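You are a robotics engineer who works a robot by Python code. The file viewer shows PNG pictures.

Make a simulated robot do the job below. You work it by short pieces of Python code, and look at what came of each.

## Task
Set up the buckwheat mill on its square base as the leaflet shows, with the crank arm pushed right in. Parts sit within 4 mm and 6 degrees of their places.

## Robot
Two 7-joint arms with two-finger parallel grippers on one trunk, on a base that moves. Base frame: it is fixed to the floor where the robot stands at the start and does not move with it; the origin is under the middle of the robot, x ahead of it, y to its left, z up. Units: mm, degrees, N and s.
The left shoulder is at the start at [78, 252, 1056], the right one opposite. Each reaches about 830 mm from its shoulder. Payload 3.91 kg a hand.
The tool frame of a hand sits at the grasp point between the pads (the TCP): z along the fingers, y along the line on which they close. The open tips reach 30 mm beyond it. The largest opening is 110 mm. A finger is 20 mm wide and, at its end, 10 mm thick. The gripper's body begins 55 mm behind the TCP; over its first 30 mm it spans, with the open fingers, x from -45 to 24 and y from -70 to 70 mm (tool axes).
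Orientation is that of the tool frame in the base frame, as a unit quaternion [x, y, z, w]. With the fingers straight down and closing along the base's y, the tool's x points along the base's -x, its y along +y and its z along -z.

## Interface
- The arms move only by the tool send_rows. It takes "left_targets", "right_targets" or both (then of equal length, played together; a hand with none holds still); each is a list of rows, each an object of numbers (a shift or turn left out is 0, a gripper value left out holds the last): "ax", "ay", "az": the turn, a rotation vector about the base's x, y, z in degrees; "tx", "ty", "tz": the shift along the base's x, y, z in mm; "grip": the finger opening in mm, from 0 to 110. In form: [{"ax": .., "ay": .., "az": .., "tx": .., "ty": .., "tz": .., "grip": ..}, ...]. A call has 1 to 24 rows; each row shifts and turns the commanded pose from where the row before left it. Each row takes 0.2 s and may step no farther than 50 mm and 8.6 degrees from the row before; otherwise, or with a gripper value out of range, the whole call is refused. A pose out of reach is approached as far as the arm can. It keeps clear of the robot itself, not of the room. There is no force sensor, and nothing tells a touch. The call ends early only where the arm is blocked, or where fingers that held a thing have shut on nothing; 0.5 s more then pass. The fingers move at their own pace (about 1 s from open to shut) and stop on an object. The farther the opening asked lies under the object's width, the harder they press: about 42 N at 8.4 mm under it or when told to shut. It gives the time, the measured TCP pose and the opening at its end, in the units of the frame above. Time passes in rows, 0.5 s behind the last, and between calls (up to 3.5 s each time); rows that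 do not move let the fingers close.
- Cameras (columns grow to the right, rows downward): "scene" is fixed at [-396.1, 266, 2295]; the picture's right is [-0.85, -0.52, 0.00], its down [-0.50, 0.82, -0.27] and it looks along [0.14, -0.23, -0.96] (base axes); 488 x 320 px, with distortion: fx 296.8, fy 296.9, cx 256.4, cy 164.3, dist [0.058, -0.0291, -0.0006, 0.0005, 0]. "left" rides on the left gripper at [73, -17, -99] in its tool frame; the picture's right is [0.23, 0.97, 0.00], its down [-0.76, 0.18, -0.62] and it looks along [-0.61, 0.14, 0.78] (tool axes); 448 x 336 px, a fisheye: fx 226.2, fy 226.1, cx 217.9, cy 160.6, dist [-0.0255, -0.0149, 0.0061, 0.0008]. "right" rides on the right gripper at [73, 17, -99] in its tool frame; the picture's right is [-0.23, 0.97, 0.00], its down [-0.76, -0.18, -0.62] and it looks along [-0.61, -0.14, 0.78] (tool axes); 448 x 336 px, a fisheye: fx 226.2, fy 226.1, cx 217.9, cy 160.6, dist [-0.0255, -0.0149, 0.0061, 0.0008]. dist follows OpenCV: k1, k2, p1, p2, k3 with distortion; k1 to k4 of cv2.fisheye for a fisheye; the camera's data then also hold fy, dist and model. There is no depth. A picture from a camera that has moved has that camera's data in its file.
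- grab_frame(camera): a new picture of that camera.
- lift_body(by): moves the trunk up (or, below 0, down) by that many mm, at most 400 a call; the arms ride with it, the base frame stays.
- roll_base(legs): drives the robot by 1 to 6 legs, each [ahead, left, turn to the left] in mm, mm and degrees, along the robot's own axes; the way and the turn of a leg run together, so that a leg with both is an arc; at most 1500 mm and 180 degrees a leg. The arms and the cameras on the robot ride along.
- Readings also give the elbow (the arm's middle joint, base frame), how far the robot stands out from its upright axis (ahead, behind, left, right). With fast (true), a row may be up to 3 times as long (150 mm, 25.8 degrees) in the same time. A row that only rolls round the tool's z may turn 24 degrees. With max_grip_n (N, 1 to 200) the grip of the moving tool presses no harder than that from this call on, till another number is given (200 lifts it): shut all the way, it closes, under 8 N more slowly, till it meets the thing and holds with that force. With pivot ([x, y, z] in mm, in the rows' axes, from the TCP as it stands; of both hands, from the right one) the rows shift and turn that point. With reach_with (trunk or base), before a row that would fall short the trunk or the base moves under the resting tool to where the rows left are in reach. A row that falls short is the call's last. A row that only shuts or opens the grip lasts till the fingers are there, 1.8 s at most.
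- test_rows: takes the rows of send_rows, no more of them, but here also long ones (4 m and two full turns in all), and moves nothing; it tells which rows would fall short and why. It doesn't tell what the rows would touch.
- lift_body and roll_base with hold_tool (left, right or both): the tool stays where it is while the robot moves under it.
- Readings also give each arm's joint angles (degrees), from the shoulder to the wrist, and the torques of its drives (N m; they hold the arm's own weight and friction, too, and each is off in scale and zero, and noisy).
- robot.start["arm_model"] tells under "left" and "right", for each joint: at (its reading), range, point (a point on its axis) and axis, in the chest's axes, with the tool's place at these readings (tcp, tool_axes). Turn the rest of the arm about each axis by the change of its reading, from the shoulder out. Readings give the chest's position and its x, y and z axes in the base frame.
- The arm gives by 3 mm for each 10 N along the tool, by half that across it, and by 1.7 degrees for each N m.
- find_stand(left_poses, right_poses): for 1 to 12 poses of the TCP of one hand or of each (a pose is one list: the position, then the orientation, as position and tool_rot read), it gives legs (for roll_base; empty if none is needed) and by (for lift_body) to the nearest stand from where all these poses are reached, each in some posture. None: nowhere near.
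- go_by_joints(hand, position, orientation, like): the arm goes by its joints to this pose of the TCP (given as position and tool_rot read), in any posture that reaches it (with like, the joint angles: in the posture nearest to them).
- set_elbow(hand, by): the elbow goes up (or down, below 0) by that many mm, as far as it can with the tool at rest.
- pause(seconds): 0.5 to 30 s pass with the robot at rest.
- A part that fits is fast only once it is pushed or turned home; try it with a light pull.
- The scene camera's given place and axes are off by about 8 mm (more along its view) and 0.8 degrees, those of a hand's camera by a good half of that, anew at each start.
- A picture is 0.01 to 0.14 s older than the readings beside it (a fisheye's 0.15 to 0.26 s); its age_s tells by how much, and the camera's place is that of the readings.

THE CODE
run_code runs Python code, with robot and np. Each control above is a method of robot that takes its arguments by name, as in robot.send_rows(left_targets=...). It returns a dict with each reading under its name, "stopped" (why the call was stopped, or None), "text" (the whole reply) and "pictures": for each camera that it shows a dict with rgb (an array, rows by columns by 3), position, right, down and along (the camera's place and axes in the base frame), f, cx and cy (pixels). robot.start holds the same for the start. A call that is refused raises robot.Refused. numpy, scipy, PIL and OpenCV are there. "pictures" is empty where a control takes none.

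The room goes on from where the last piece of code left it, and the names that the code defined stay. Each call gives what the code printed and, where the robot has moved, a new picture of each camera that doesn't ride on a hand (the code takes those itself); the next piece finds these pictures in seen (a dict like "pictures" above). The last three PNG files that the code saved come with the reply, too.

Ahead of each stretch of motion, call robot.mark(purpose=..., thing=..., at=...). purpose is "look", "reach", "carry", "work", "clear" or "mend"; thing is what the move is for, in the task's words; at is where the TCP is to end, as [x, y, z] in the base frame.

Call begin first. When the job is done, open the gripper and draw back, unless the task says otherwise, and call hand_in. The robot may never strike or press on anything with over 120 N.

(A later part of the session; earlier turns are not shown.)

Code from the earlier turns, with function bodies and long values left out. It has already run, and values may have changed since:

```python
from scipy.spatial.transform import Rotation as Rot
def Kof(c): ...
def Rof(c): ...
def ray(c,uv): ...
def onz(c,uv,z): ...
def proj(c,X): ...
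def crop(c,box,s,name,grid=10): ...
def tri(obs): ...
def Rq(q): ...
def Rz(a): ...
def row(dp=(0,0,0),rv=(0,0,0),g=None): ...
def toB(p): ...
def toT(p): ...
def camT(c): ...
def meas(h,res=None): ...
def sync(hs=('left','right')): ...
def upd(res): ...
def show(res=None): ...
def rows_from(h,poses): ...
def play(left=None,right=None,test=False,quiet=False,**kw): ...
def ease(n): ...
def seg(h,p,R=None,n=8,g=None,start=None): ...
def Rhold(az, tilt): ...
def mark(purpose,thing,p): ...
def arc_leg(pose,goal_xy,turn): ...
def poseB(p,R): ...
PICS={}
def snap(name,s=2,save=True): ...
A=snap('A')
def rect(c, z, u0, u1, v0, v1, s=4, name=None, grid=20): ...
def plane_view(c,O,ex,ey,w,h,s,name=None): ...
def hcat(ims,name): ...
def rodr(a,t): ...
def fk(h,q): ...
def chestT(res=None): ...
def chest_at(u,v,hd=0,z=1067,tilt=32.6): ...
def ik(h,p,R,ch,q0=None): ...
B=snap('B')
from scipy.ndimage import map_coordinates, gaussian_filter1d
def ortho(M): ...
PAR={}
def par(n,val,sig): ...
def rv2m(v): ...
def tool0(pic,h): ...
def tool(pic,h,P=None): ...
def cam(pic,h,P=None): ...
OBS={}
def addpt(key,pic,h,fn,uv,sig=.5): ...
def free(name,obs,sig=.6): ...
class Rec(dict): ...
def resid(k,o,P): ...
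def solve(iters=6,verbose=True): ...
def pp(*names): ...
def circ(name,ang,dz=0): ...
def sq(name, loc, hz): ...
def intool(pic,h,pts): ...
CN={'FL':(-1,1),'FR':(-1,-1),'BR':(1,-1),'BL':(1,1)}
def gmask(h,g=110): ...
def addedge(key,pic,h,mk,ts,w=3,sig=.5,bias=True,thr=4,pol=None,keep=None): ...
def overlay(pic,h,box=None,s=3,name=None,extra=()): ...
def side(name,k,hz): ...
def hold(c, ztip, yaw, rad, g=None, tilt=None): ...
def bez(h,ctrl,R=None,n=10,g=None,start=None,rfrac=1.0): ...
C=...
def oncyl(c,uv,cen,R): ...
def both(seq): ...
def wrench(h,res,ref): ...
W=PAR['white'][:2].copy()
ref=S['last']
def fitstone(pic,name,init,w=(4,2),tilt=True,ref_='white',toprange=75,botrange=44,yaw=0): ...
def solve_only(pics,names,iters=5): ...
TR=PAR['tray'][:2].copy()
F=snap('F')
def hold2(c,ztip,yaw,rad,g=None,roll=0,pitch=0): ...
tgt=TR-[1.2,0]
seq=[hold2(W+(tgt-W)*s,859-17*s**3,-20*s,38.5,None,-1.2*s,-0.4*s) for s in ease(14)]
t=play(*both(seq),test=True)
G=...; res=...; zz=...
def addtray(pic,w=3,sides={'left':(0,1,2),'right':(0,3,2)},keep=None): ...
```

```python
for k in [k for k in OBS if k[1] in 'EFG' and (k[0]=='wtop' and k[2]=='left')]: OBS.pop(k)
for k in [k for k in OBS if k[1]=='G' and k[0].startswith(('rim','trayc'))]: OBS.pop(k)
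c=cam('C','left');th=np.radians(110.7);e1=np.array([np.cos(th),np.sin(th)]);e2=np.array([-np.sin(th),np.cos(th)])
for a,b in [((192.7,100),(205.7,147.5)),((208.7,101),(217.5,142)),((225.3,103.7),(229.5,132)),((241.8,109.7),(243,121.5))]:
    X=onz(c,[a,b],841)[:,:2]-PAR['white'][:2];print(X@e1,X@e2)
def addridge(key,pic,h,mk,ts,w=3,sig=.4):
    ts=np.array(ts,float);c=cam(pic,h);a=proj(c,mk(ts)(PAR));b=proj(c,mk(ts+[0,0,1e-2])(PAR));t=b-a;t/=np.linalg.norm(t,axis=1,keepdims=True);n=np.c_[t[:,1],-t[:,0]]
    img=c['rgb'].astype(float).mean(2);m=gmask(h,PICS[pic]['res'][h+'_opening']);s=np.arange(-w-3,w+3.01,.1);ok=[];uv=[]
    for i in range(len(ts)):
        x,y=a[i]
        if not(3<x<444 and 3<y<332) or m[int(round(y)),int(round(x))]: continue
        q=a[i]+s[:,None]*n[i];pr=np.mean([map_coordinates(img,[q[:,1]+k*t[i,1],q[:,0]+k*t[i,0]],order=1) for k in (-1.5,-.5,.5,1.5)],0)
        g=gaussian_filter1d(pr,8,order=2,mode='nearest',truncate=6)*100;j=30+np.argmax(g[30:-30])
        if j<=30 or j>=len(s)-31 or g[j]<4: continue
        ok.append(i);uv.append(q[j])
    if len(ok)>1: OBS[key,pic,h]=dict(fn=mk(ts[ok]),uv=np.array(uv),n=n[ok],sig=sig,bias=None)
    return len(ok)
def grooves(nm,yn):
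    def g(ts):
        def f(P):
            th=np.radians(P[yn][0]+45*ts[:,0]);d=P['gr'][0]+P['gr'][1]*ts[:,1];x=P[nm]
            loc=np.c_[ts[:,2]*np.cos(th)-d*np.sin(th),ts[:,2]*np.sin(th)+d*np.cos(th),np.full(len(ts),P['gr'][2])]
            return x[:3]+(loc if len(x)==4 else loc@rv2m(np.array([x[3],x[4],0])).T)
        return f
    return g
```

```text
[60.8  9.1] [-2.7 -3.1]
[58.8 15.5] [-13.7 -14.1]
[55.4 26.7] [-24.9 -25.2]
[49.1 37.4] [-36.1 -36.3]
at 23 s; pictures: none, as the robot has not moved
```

```python
par('gr',[-2.9,-11.1,0.2],[1,.5,.3]);par('wyaw',20.7,3)
GT=[(k,j,s) for k in range(8) for j,(a,b,n) in enumerate(((13,57,4),(19,55,3),(30,52,3),(41,46,1))) for s in np.linspace(a,b,n)]
for p,h in [('A','left'),('B','left'),('C','left'),('C','right')]: print(addridge('gr',p,h,grooves('white','wyaw'),GT,w=1.5))
for k in [k for k in OBS if k[1] in ('E','F')]: OBS.pop(k)
par('wyaw_G',0.7,3)
solve_only(['G'],['w_G','rimin'])
for w_ in (4,2):
    for h in ('left','right'): print(addridge('gr','G',h,grooves('w_G','wyaw_G'),GT,w=w_))
    solve_only(['G'],['w_G','rimin','wyaw_G'])
addtray('G',w=5)
solve(4,1.0)
pp('m_left','m_right','white','wh','gr','wyaw','tray','rim','rimin','rimbot','w_G','wyaw_G','d_G_left','d_G_right')
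overlay('G','left',(60,20,340,220),5,'l.png');overlay('G','right',(80,0,360,220),5,'r.png');
```

```text
88
87
60
56
36
20
33
17
no edge rim2 G left
  big ('dbot', 'A', 'left') 1.39
  big ('dbot', 'A', 'right') 1.27
  big ('rim3', 'A', 'left') 1.11
  big ('rim0', 'G', 'right') 3.72
m_left [-1.29, -0.13, 7.93, -0.85, -0.04, -0.35] +- [0.34, 0.29, 0.41, 0.09, 0.1, 0.08]
m_right [0.76, 2.26, -3.93, -0.3, 0.07, 0.04] +- [0.38, 0.34, 0.45, 0.1, 0.1, 0.09]
white [603.37, -162.49, 841.47, 69.32] +- [0.33, 0.38, 0.42, 0.18]
wh [49.94] +- [0.23]
gr [-3.83, -10.99, 1.09] +- [0.09, 0.03, 0.11]
wyaw [20.89] +- [0.16]
tray [631.05, -396.26, 0.75] +- [0.37, 0.39, 0.11]
rim [94.49, 803.28] +- [0.23, 0.47]
rimin [86.54, 803.34] +- [0.23, 0.36]
rimbot [94.53, 779.94] +- [0.37, 1.05]
w_G [631.9, -391.79, 857.82, -2.08, 0.01] +- [0.35, 0.42, 0.36, 0.16, 0.15]
wyaw_G [-0.01] +- [0.18]
d_G_left [0.4, 1.39, -1.18, 0.01, 0.11, 0.04] +- [0.36, 0.41, 0.4, 0.09, 0.09, 0.08]
d_G_right [-0.58, -0.2, -0.36, 0.07, -0.02, -0.02] +- [0.37, 0.41, 0.42, 0.09, 0.09, 0.08]
at 23 s; pictures: l.png, r.png
```

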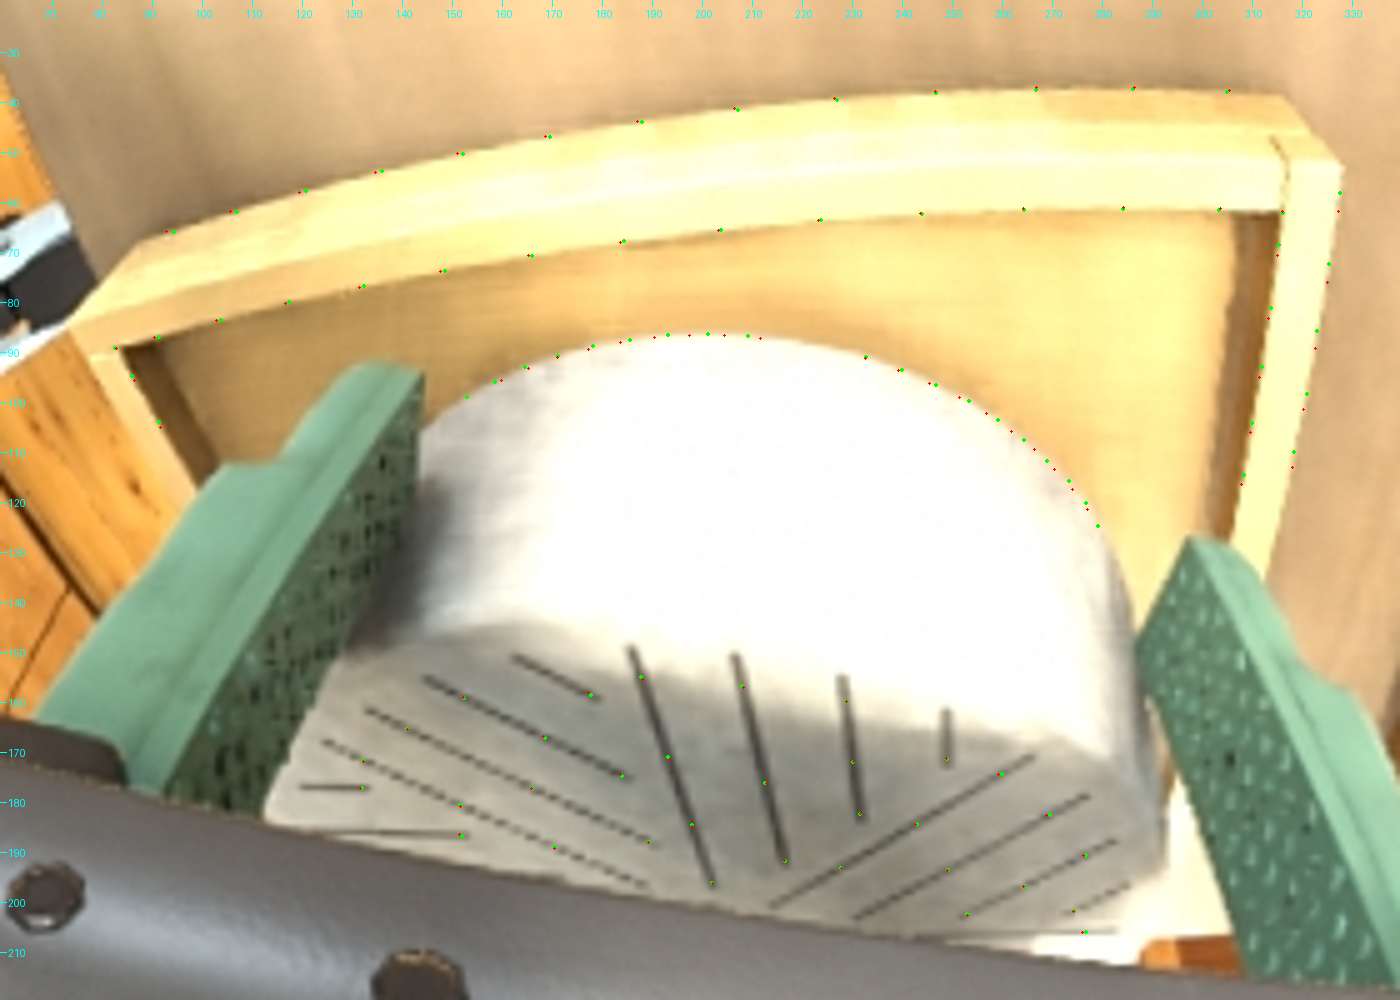

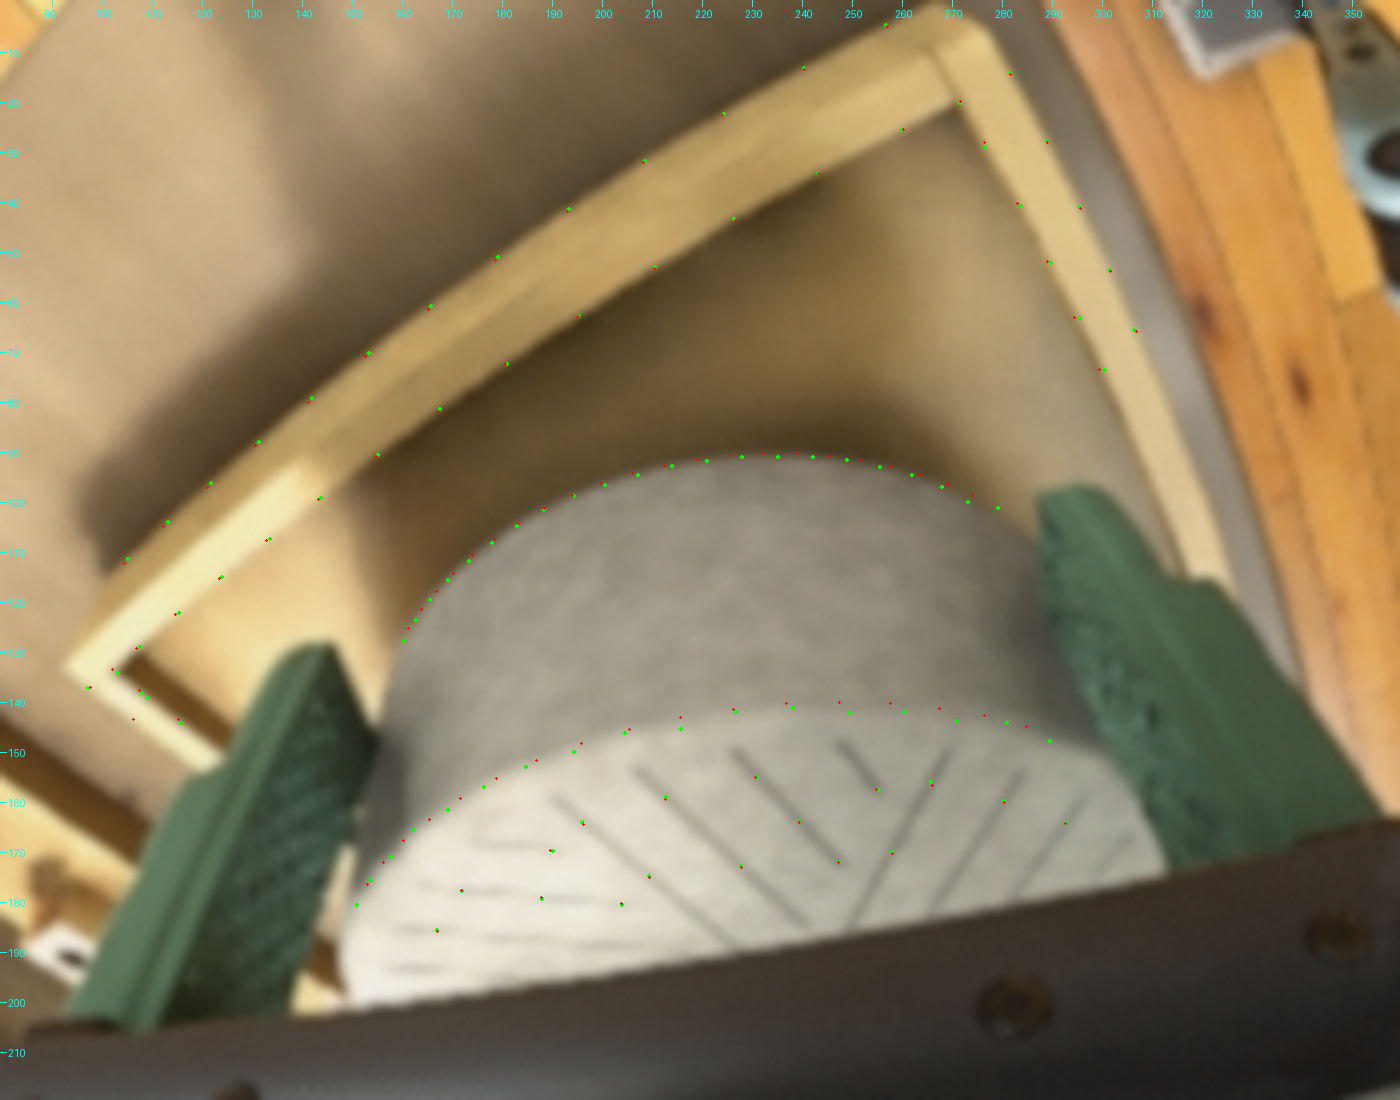

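```python
OBS.pop(('rim0','G','right'),None)
HS=np.array([tgt[0],tgt[1],842,-20,38.5,-1.2,-.4])   # u v z yaw rad roll pitch
def hs(x,g=None): return hold2(x[:2],x[2],x[3],x[4],g,x[5],x[6])
def hmove(goal,n,lead=None,g=None):
    global HS
    goal=np.array(goal,float);seq=[]
    for s in ease(n):
        x=HS+(goal-HS)*(s if lead is None else min(1,s/lead)); x[2]=HS[2]+(goal[2]-HS[2])*s; seq.append(hs(x,g))
    HS=goal; return seq
seq=hmove(HS+[-.85,-3.6,-17,.75,0,2.0,0],9,lead=.3)
res=play(*both(seq))
for h in ('left','right'):print(h,wrench(h,res,ref))
def fitwhite(pic,init,yaw,hyaw,tray=True):
    nm='w_'+pic;par(nm,init,[20,20,20,3,3]);par('wyaw_'+pic,yaw,3)
    def mk(t):
        a=np.radians(t)
        def f(P):
            r=P['white'][3];x=P[nm];return x[:3]+np.c_[r*np.cos(a),r*np.sin(a),np.full(len(a),-P['wh'][0])]@rv2m(np.array([x[3],x[4],0])).T
        return f
    for w_ in (5,3,2):
        for h,az in (('left',90+hyaw),('right',-90+hyaw)):
            addedge('wbot',pic,h,mk,az+np.arange(-44,45,4),w=w_,bias='w');addridge('gr',pic,h,grooves(nm,'wyaw_'+pic),GT,w=w_)
        if tray: addtray(pic,w=min(w_,3))
        solve_only([pic],[nm,'wyaw_'+pic])
    pp(nm,'wyaw_'+pic,'d_%s_left'%pic,'d_%s_right'%pic,'tray')
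Hh=snap('H');m=(meas('left')[0]+meas('right')[0])/2
fitwhite('H',[m[0],m[1],m[2]-3.5,0,0],.7,-19)
```

```text
t 25.5 stopped None
left pos [ 653.3 -335.4  849. ] err [ 5.6 10.5 -3.3] rerr [ 2.3 -0.2  0.1] open 97.9 q [113.6, 13.4, -82.6, 91.5, 87.9, -85.7, -31.8] tau [20.06, -10.2, 20.51, 5.94, 3.71, 5.75, 0.07]
right pos [ 609.8 -458.7  848.6] err [-1.1 -7.2 -1.9] rerr [-2.2  1.1 -0.1] open 97.3 q [107.7, 47.7, -77.3, 123.0, 81.8, -83.3, 3.2] tau [15.44, -7.69, 11.13, 3.23, 0.09, 5.83, 0.22]
left [ -7.8 -21.3  15.9  -1.2   0.8   0.1]
right [ 3.  18.5 -4.2  1.9 -1.1 -0.1]
no edge rimin0 H right
no edge rimin0 H right
no edge rimin0 H right
w_H [631.69, -396.36, 845.07, -0.11, 0.19] +- [0.15, 0.19, 0.15, 0.2, 0.14]
wyaw_H [0.51] +- [0.11]
d_H_left [-0.23, 0.7, -0.79, -0.0, -0.03, -0.05] +- [0.17, 0.21, 0.24, 0.09, 0.08, 0.07]
d_H_right [-0.31, 0.31, 0.05, 0.03, 0.06, -0.0] +- [0.16, 0.23, 0.32, 0.1, 0.08, 0.07]
tray [631.05, -396.26, 0.75] +- [0.37, 0.39, 0.11]
at 26 s; pictures: scene, l.png, r.png
```

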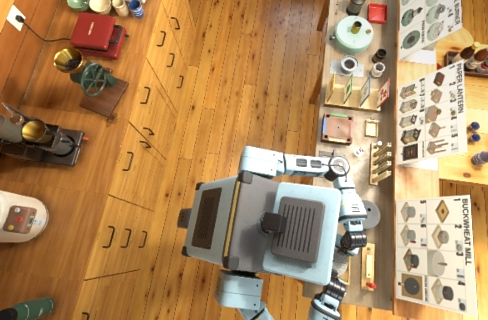

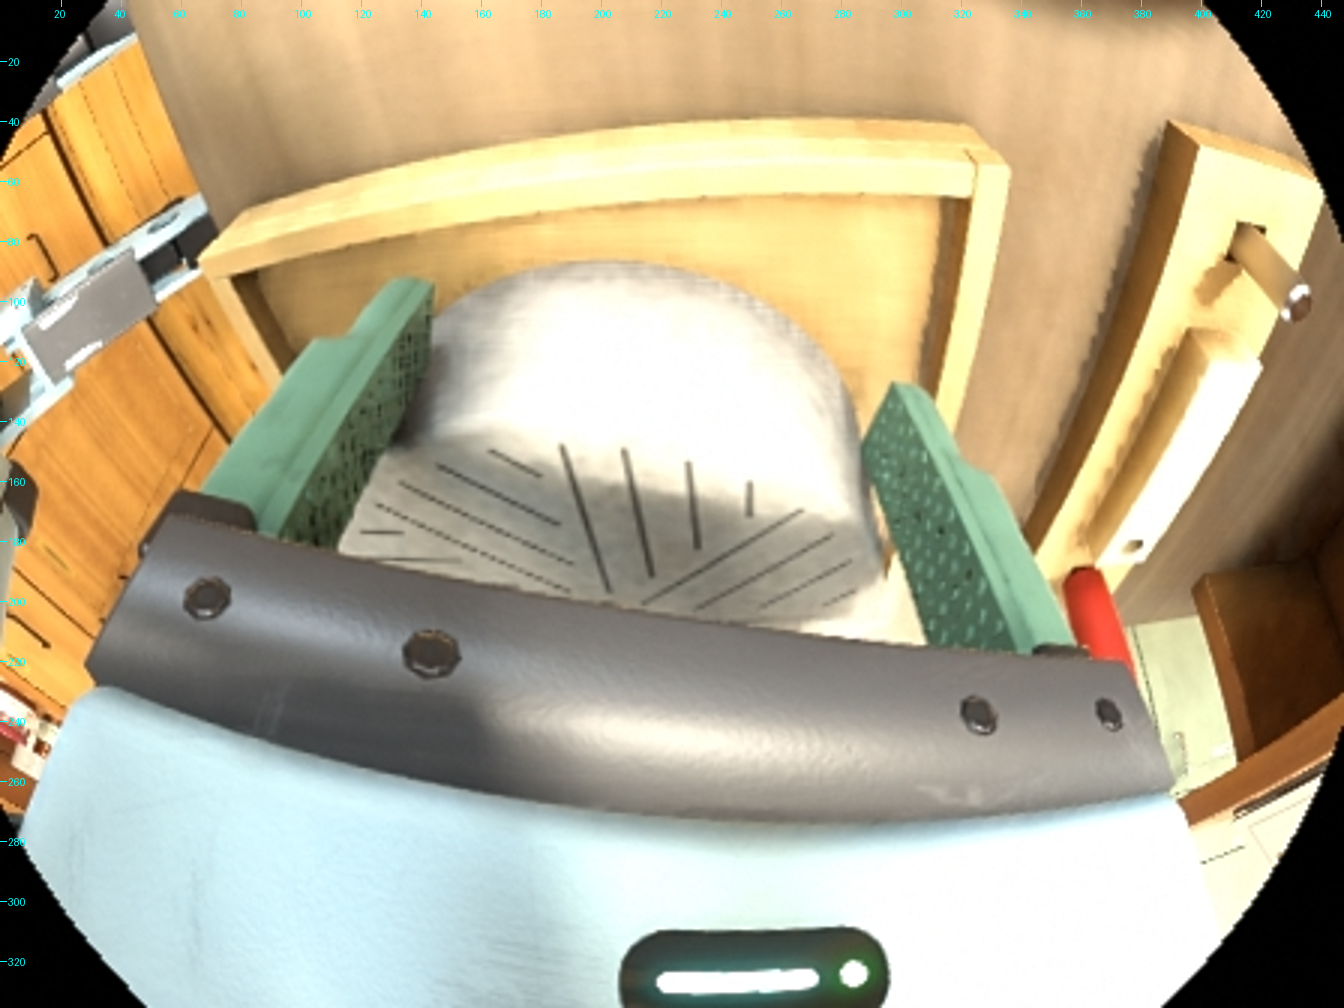

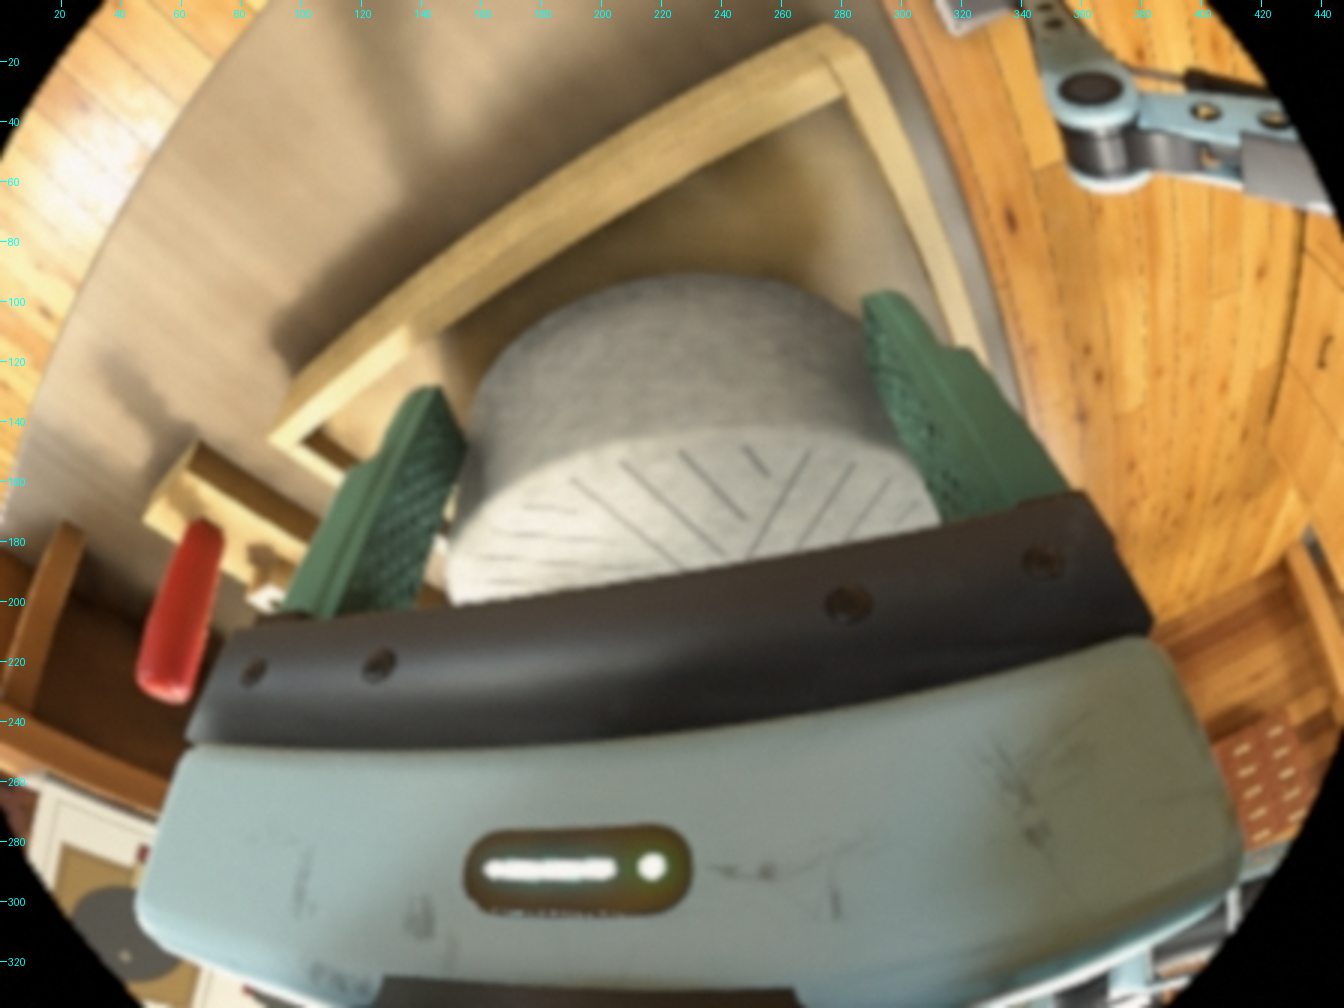

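```python
ex=[sq('tray',[(1,1-t) for t in np.linspace(0,1,10)],'tmp')({**PAR,'tmp':[PAR['rimin'][0],z]}) for z in (791.5,795.3)]+[sq('tray',[(-1,1-t) for t in np.linspace(0,1,10)],'tmp')({**PAR,'tmp':[PAR['rimin'][0],z]}) for z in (791.5,795.3)]
hcat([overlay('H','left',(60,60,115,130),14,None,ex),overlay('H','left',(290,35,345,105),14,None,ex)],'l.png')
pp('boss','bossbot')
hcat([crop(B['left'],(195,130,232,162),20,None,5),crop(A['left'],(235,142,272,174),20,None,5)],'r.png')
```

```text
boss [19.27, 800.89] +- [0.39, 0.86]
bossbot [19.85, 793.46] +- [0.52, 1.25]
at 26 s; pictures: l.png, r.png
```

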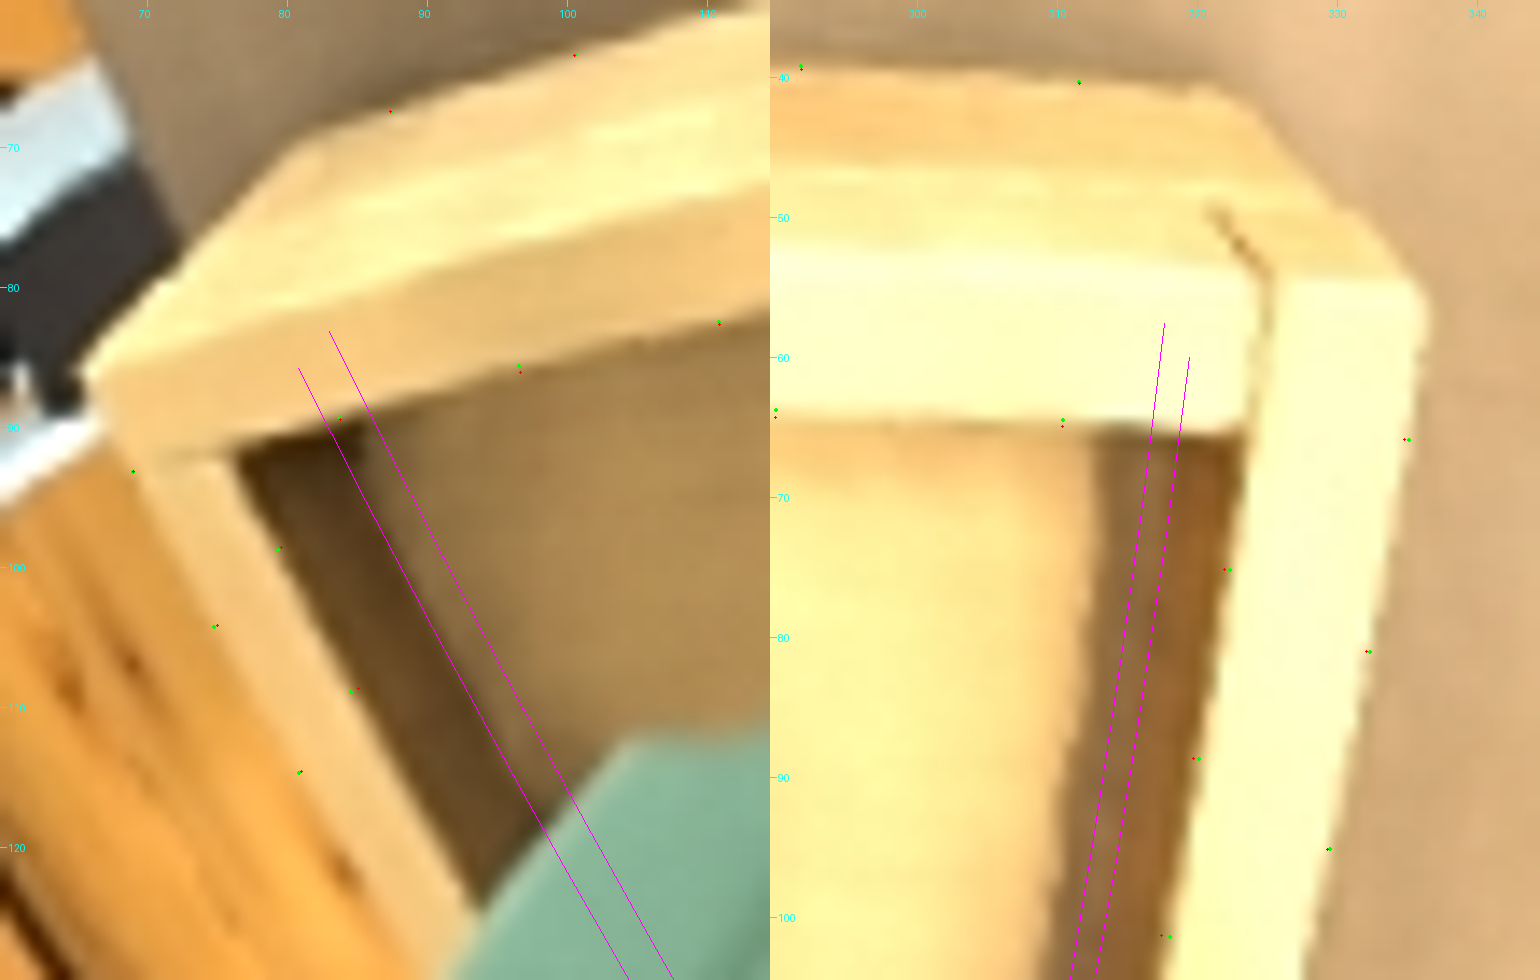

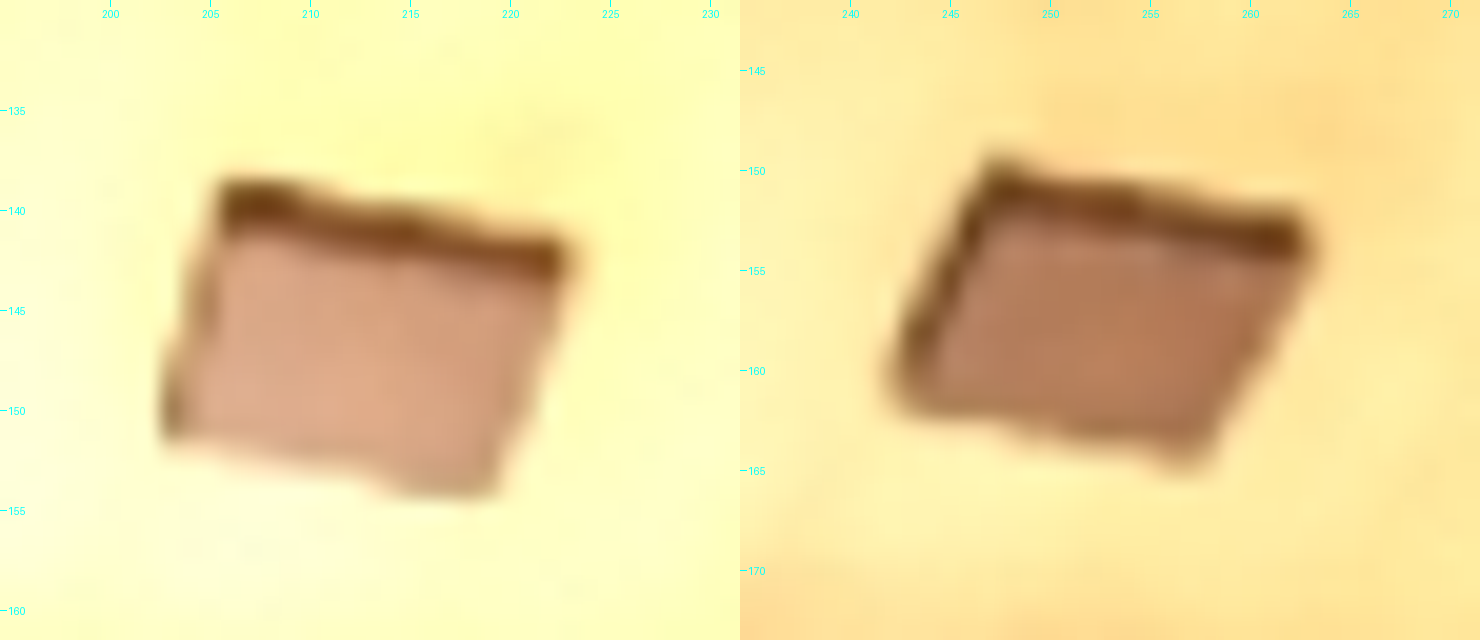

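```python
seq=hmove(HS+[0,0,-9,0,0,0,0],4)
mark('work','light lower millstone',seq[-1]['left'][0])
res=play(*both(seq))
for h in ('left','right'):print(h,wrench(h,res,ref))
I=snap('I',save=False)
fitwhite('I',PAR['w_H'].copy(),.5,-19)
par('shelf',[880,886,0.6],[10,10,1])
def shelf(t): return lambda P:np.c_[P['shelf'][0]-np.radians(P['shelf'][2])*(t+350),t,np.full(len(t),P['shelf'][1])]
for w_ in (5,2):
    for p,h in [('A','left'),('A','right'),('B','left'),('B','right'),('C','left'),('C','right'),('G','left'),('G','right')]:
        addedge('shelf',p,h,shelf,np.arange(-500,-50,25),w=w_,pol=np.array([1,0,0])*-1)
    solve_only(['A','B','C','G'],['shelf'])
pp('shelf')
hcat([overlay('B','left',(300,40,448,240),4),overlay('B','right',(0,40,148,240),4)],'l.png');hcat([overlay('C','left',(340,160,448,300),4),overlay('C','right',(0,160,108,300),4),overlay('G','right',(0,160,108,300),4)],'r.png')
# gripper body corners seen by the left camera
c=cam('A','left');p,Rm=tool('A','left');o=Rm.T@(c['position']-p)
for uv in [(55.5,171),(372.5,220.5),(28,222),(390.5,264),(30,229),(387,266),(12,262),(405,305)]:
    d=Rm.T@ray(c,uv)[0];print(uv,o+d*(24-o[0])/d[0])
```

```text
t 26.6 stopped None
left pos [ 653.1 -335.2  848.6] err [ 5.4 10.7  5.3] rerr [ 1.6 -0.3  0.2] open 98.1 q [113.1, 13.6, -82.3, 91.4, 87.8, -85.2, -32.2] tau [12.43, -9.97, 11.66, 5.46, 2.8, 5.35, 0.06]
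right pos [ 609.1 -459.2  848.1] err [-1.7 -7.7  6.6] rerr [-1.6  0.3 -0.2] open 97.5 q [107.2, 48.1, -77.2, 123.2, 81.2, -82.5, 2.8] tau [9.76, -8.05, 5.7, 2.83, 0.29, 5.33, 0.31]
left [ -9.1 -22.8  -6.5  -1.1  -0.    0.2]
right [  2.5  20.4 -19.9   1.9  -1.1  -0.2]
no edge rimin0 I right
no edge rimin0 I right
no edge rimin0 I right
w_I [631.49, -396.4, 845.03, -0.12, 0.11] +- [0.15, 0.19, 0.15, 0.2, 0.14]
wyaw_I [0.47] +- [0.11]
d_I_left [-0.23, 1.19, -0.35, 0.02, -0.02, -0.07] +- [0.17, 0.21, 0.23, 0.09, 0.08, 0.07]
d_I_right [0.06, 0.04, -0.35, 0.01, 0.05, -0.0] +- [0.16, 0.23, 0.32, 0.1, 0.08, 0.07]
tray [631.05, -396.26, 0.75] +- [0.37, 0.39, 0.11]
shelf [879.79, 889.83, 0.42] +- [1.24, 0.54, 0.17]
(55.5, 171) [ 24.  -53.5 -55.6]
(372.5, 220.5) [ 24.   51.3 -55.6]
(28, 222) [ 24.  -52.8 -73.7]
(390.5, 264) [ 24.   51.7 -74.7]
(30, 229) [ 24.  -51.2 -75.2]
(387, 266) [ 24.   49.2 -75.1]
(12, 262) [ 24.  -52.3 -85.1]
(405, 305) [ 24.   52.9 -91.2]
at 27 s; pictures: scene, l.png, r.png
```

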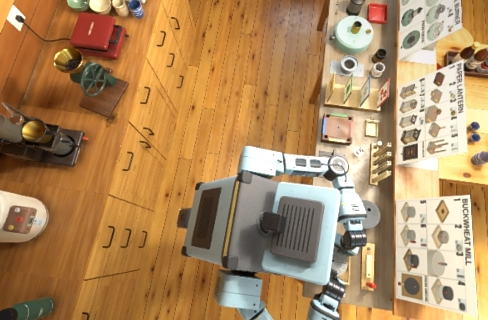

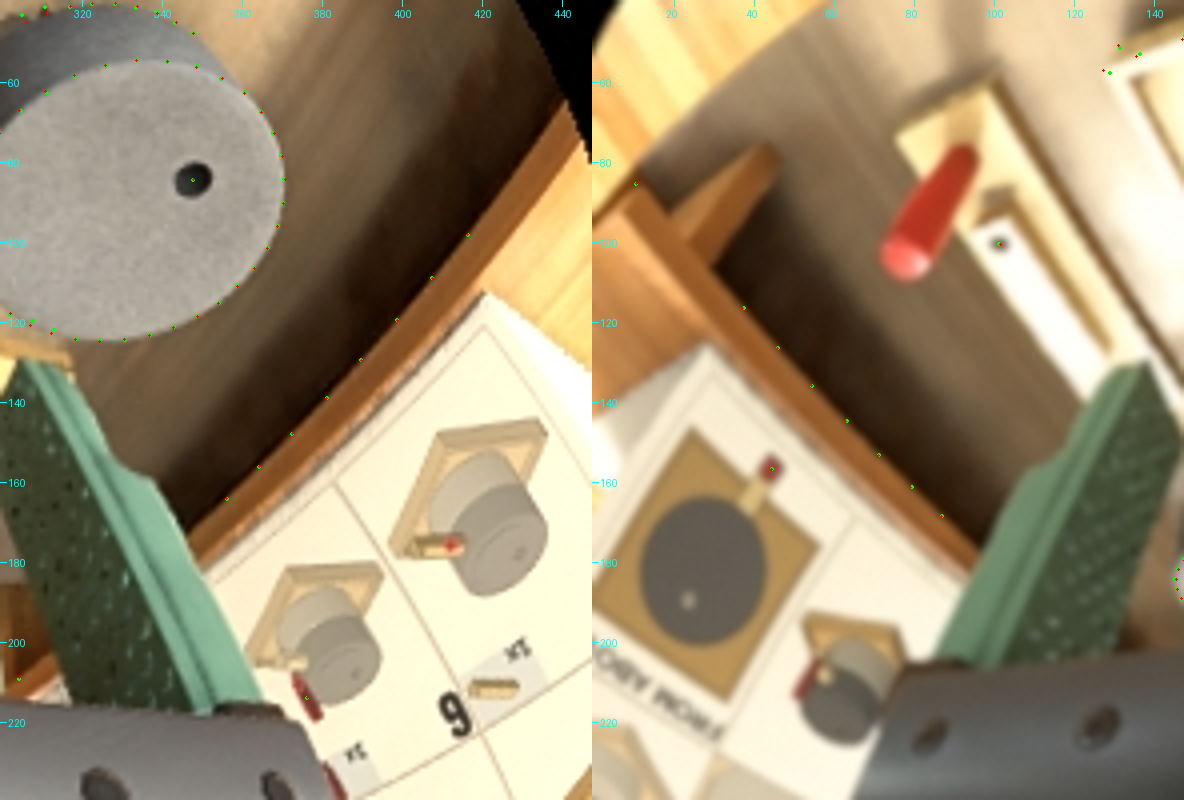

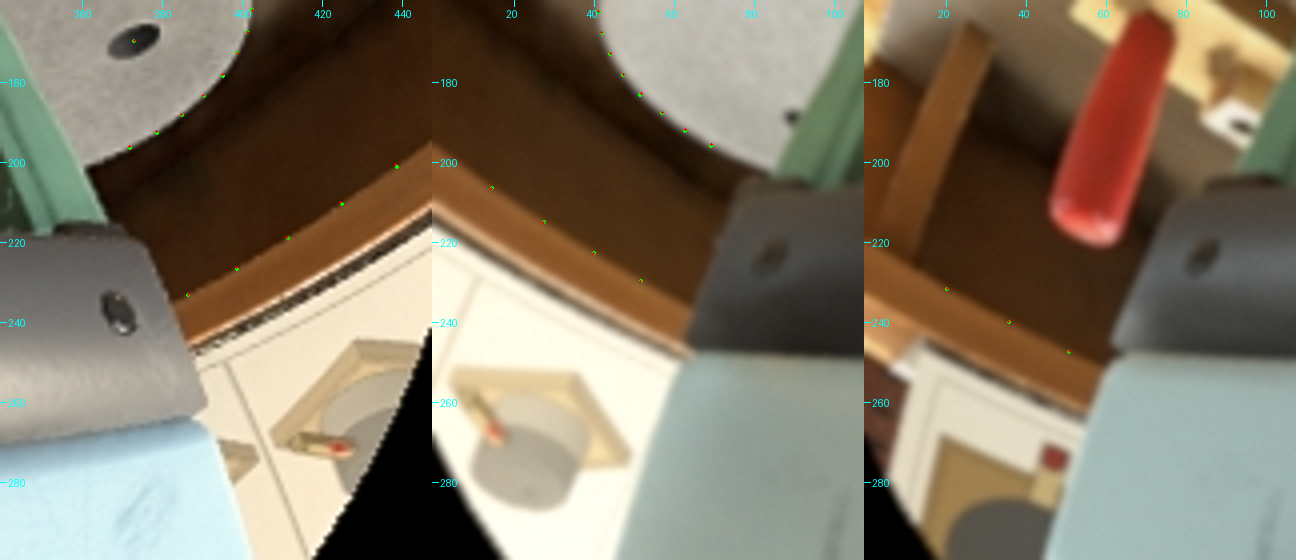

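```python
hcat([crop(G['left'],(370,30,440,130),10,None),crop(Hh['left'],(378,35,448,135),10,None)],'l.png')
hcat([crop(G['left'],(330,130,400,230),10,None),crop(G['right'],(35,130,115,230),10,None)],'r.png')
hcat([crop(C['right'],(0,20,60,110),10,None),crop(F['right'],(0,20,60,110),10,None)],'crop.png')
```

```text
at 27 s; pictures: l.png, r.png, crop.png
```

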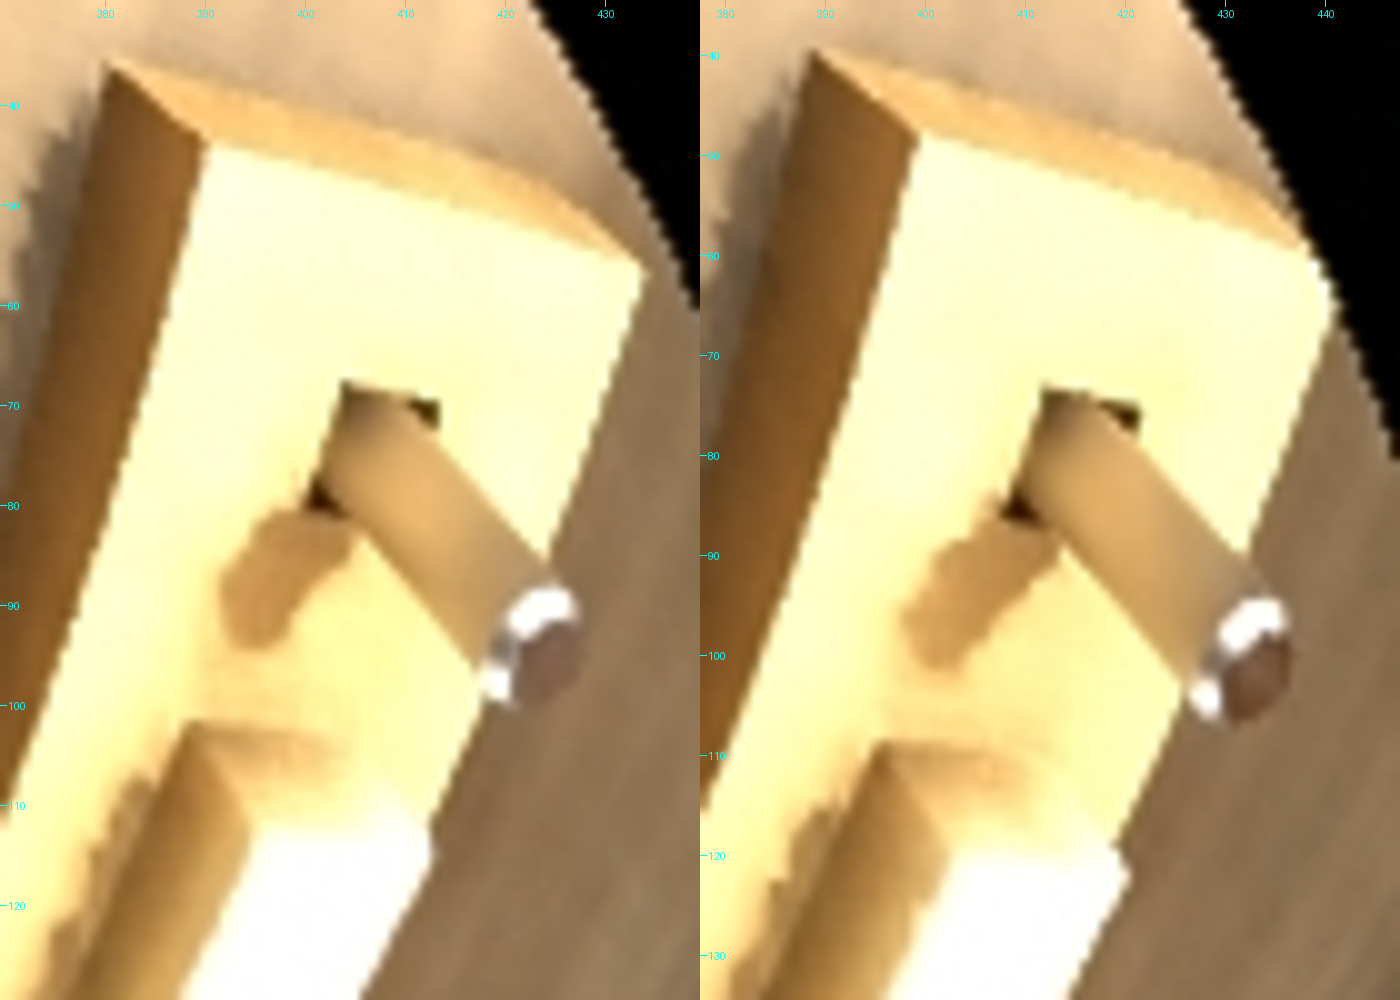

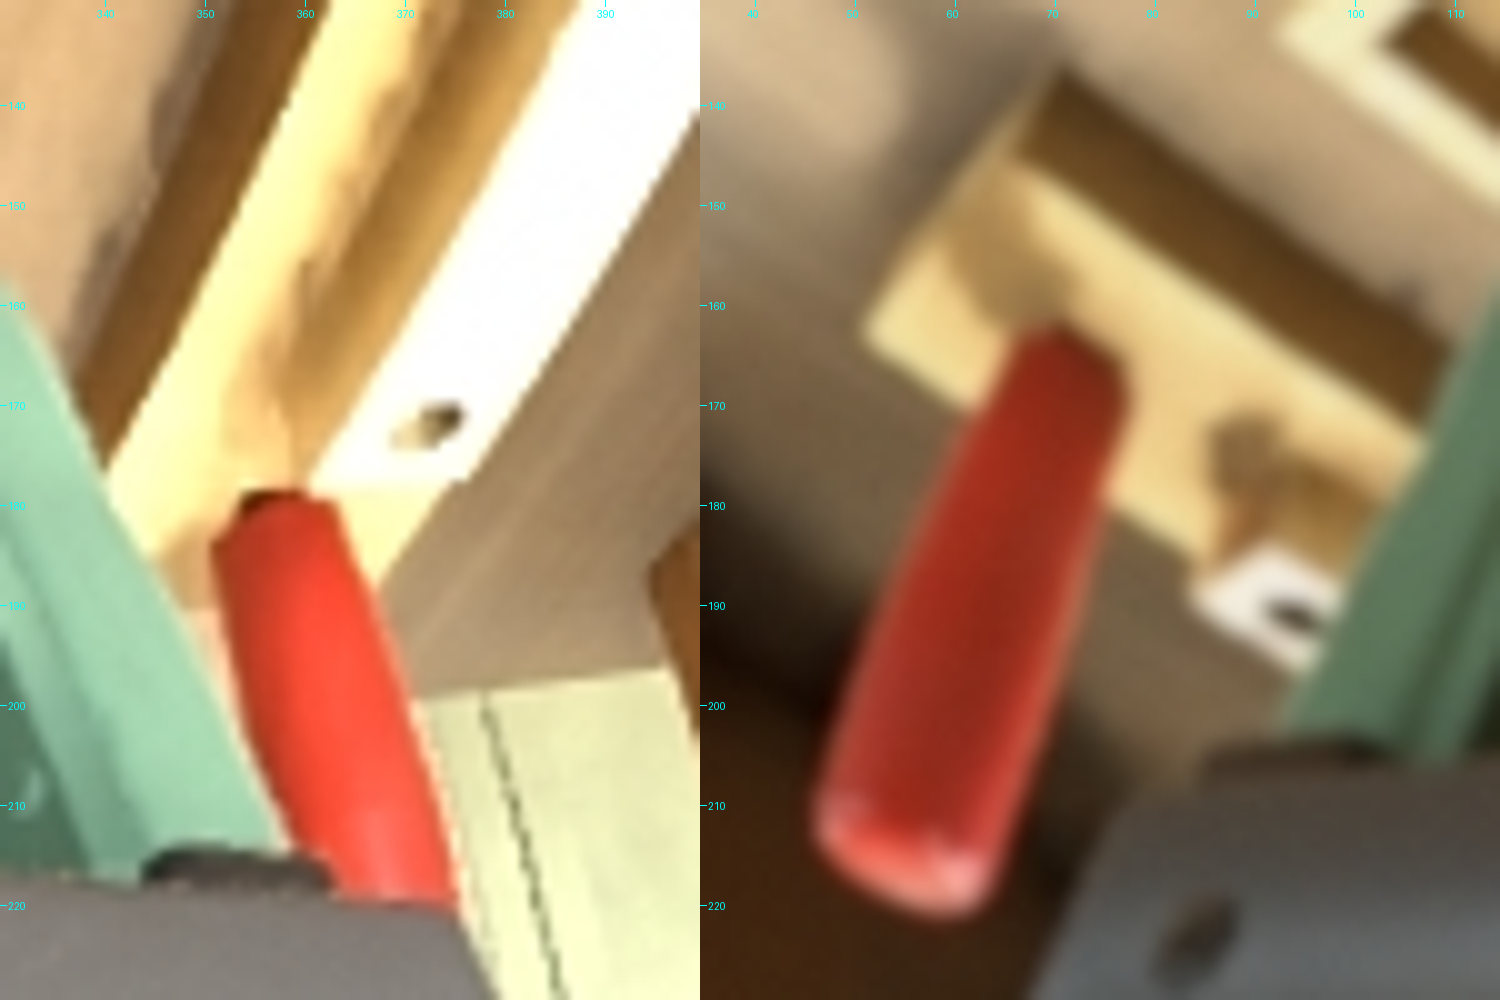

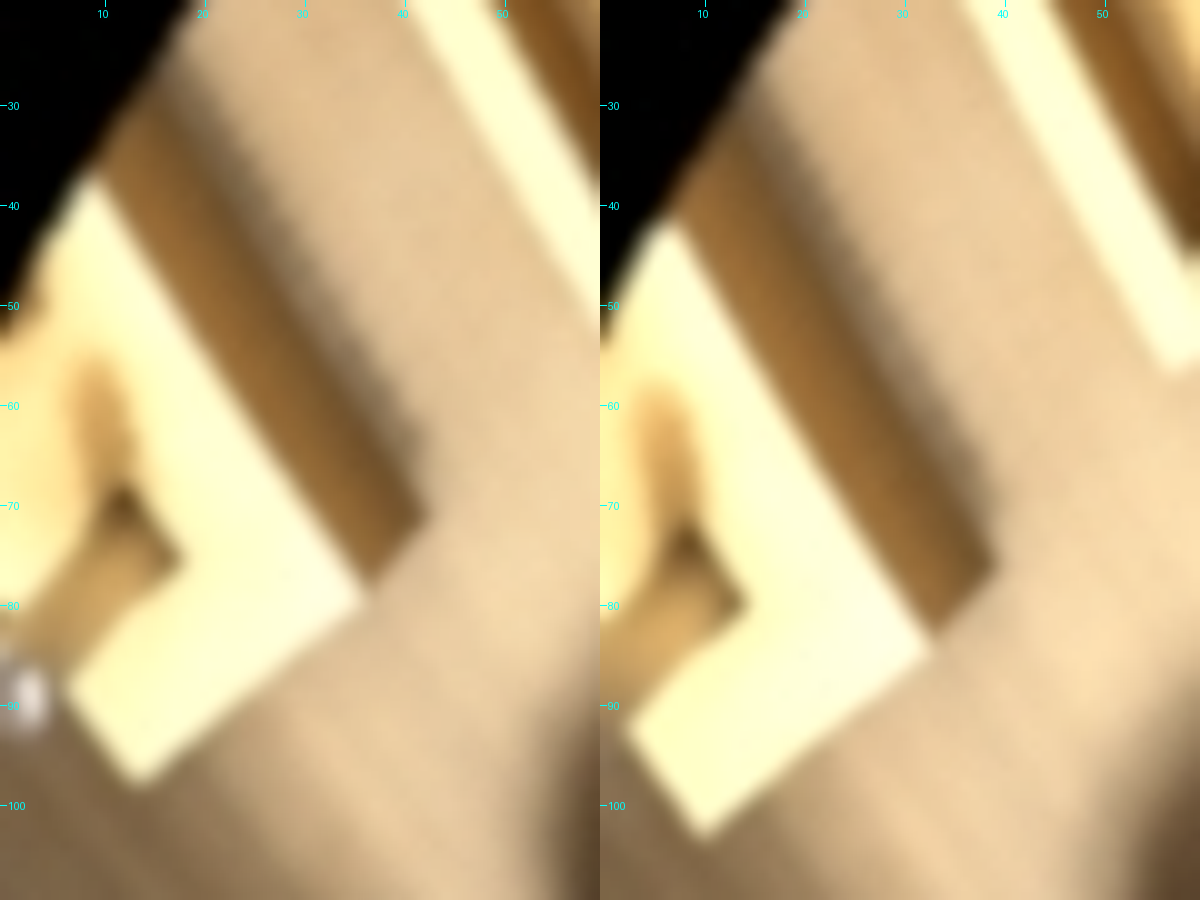

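```python
def T3(*obs): 
    X,e=tri([(cam(p,h),uv) for p,h,uv in obs]);return X.round(1),e
print('rack FL top',T3(('G','left',(390.2,43.8)),('H','left',(399.5,48)),('C','right',(36.5,79.5)),('F','right',(33,84.5))))
print('rack FL bot',T3(('G','left',(380,35.5)),('H','left',(388.7,39.2)),('C','right',(42.8,71.3)),('F','right',(39.6,76.3))))
print('rack BL top',T3(('G','left',(434.2,56)),('C','right',(13.3,99)),('F','right',(9.8,104))))
print('pinhole FL',T3(('G','left',(403.7,67.4)),('H','left',(412,73)),('C','right',(18.3,75.3)),('F','right',(14.6,80))))
print('pinhole FR',T3(('G','left',(399.6,80.3)),('H','left',(407.6,86.3)),('C','right',(11.8,67)),('F','right',(8.3,71.3))))
print('pin top',T3(('G','left',(424,95.6)),('H','left',(433.2,102.2)),('A','left',(337.5,158)),('A','right',(95.2,153))))
print('crank hole',T3(('G','left',(372.3,172.1)),('G','right',(94,191)),('B','right',(101.3,100.4)),('B','left',(280.7,173.5))))
c=cam('G','left')
print(onz(c,[(403.7,67.4),(413.5,69.5),(399.6,80.3)],795))
print('crank top',onz(c,[(395,112),(413,114.5),(359.5,178),(376.5,177)],810),onz(cam('G','right'),[(83,189),(91,184)],810))
print('crank bot',onz(c,[(388.3,101.3),(404,103.5)],795))
print('pin width',np.linalg.norm(np.diff(ray(c,[(411,90),(419.5,80.3)]),axis=0))*np.linalg.norm(c['position']-[811,-312,812]))
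```

```text
rack FL top (array([ 776.6, -288.3,  797.7]), [0.5, 0.7, 0.7, 1.5])
rack FL bot (array([ 777.4, -288.7,  781.8]), [0.4, 0.6, 0.7, 1.1])
rack BL top (array([ 829.8, -287.1,  799.2]), [0.2, 1.1, 1.0])
pinhole FL (array([ 798.7, -306.3,  796.7]), [0.2, 0.4, 0.9, 1.2])
pinhole FR (array([ 800.2, -319.7,  796. ]), [0.3, 0.2, 1.2, 1.1])
pin top (array([ 809.4, -313.5,  821.6]), [1.3, 0.7, 1.7, 0.6])
crank hole (array([ 811.3, -432.2,  809.1]), [0.4, 0.5, 0.4, 0.2])
[[ 800.6 -307.3  795. ]
 [ 813.2 -307.1  795. ]
 [ 800.9 -320.4  795. ]]
crank top [[ 795.6 -343.1  810. ]
 [ 820.1 -344.   810. ]
 [ 796.3 -441.   810. ]
 [ 821.8 -441.5  810. ]] [[ 821.5 -444.4  810. ]
 [ 798.7 -443.9  810. ]]
crank bot [[ 796.9 -343.9  795. ]
 [ 818.1 -344.3  795. ]]
pin width 12.115058049330033
at 27 s; pictures: none, as the robot has not moved
```

```python
seq=hmove(HS+[0,0,5,0,12,0,0],3,g=110)+hmove(HS+[0,0,8,0,3,0,0],1,g=110)
Ls,Rs=both(seq)
Ls=Ls+bez('left',[Ls[-1][0]+[0,8,75],[770,-313,920],[806,-313,868]],Rhold(90,0),12,start=Ls[-1])
Rs=Rs+bez('right',[Rs[-1][0]+[0,-5,50],[615,-502,928]],Rhold(-100,15),12,start=Rs[-1])
Ls=[(p,R,(110 if i<8 else 36)) for i,(p,R,g) in enumerate(Ls)]
print(np.array([x[0] for x in Ls]))
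t=play(Ls,Rs,test=True)
if 'every row' in t['text']:
    mark('clear','light lower millstone',Ls[6][0])
    res=play(Ls[:7],Rs[:7],quiet=True)
    if not res['stopped']:
        mark('reach','steel pivot pin',[807,-313,840])
        res=play(Ls[7:],Rs[7:]);J=snap('J')
```

```text
[[ 648.9 -342.5  844.8]
 [ 650.5 -337.9  846.9]
 [ 651.7 -334.6  848.4]
 [ 652.7 -331.7  856.5]
 [ 653.6 -330.5  867.4]
 [ 657.4 -328.8  879.9]
 [ 665.5 -326.6  891.9]
 [ 678.4 -324.3  901.6]
 [ 695.6 -321.8  907.8]
 [ 715.8 -319.4  909.9]
 [ 737.2 -317.2  907.9]
 [ 757.7 -315.5  902.4]
 [ 775.7 -314.2  894.3]
 [ 789.8 -313.4  884.9]
 [ 799.8 -313.1  875.7]
 [ 806.  -313.   868. ]]
every row is in reach
t 30.7 stopped None
left pos [ 806.1 -313.6  866.9] err [ 0.1 -0.6 -1.1] rerr [0.1 0.1 0. ] open 35.5 q [120.7, -4.8, -84.8, 41.4, 84.7, -92.3, -43.9] tau [25.95, 0.81, 8.36, 1.36, -0.16, 0.45, -0.06]
right pos [ 614.9 -502.   928.5] err [-0.1 -0.   0.5] rerr [0.2 0.1 0. ] open 109.6 q [114.9, 53.8, -70.5, 120.8, 96.5, -89.0, -13.1] tau [14.05, 0.48, 7.22, 0.53, 0.24, 0.3, 0.27]
at 31 s; pictures: scene, l.png, r.png
```

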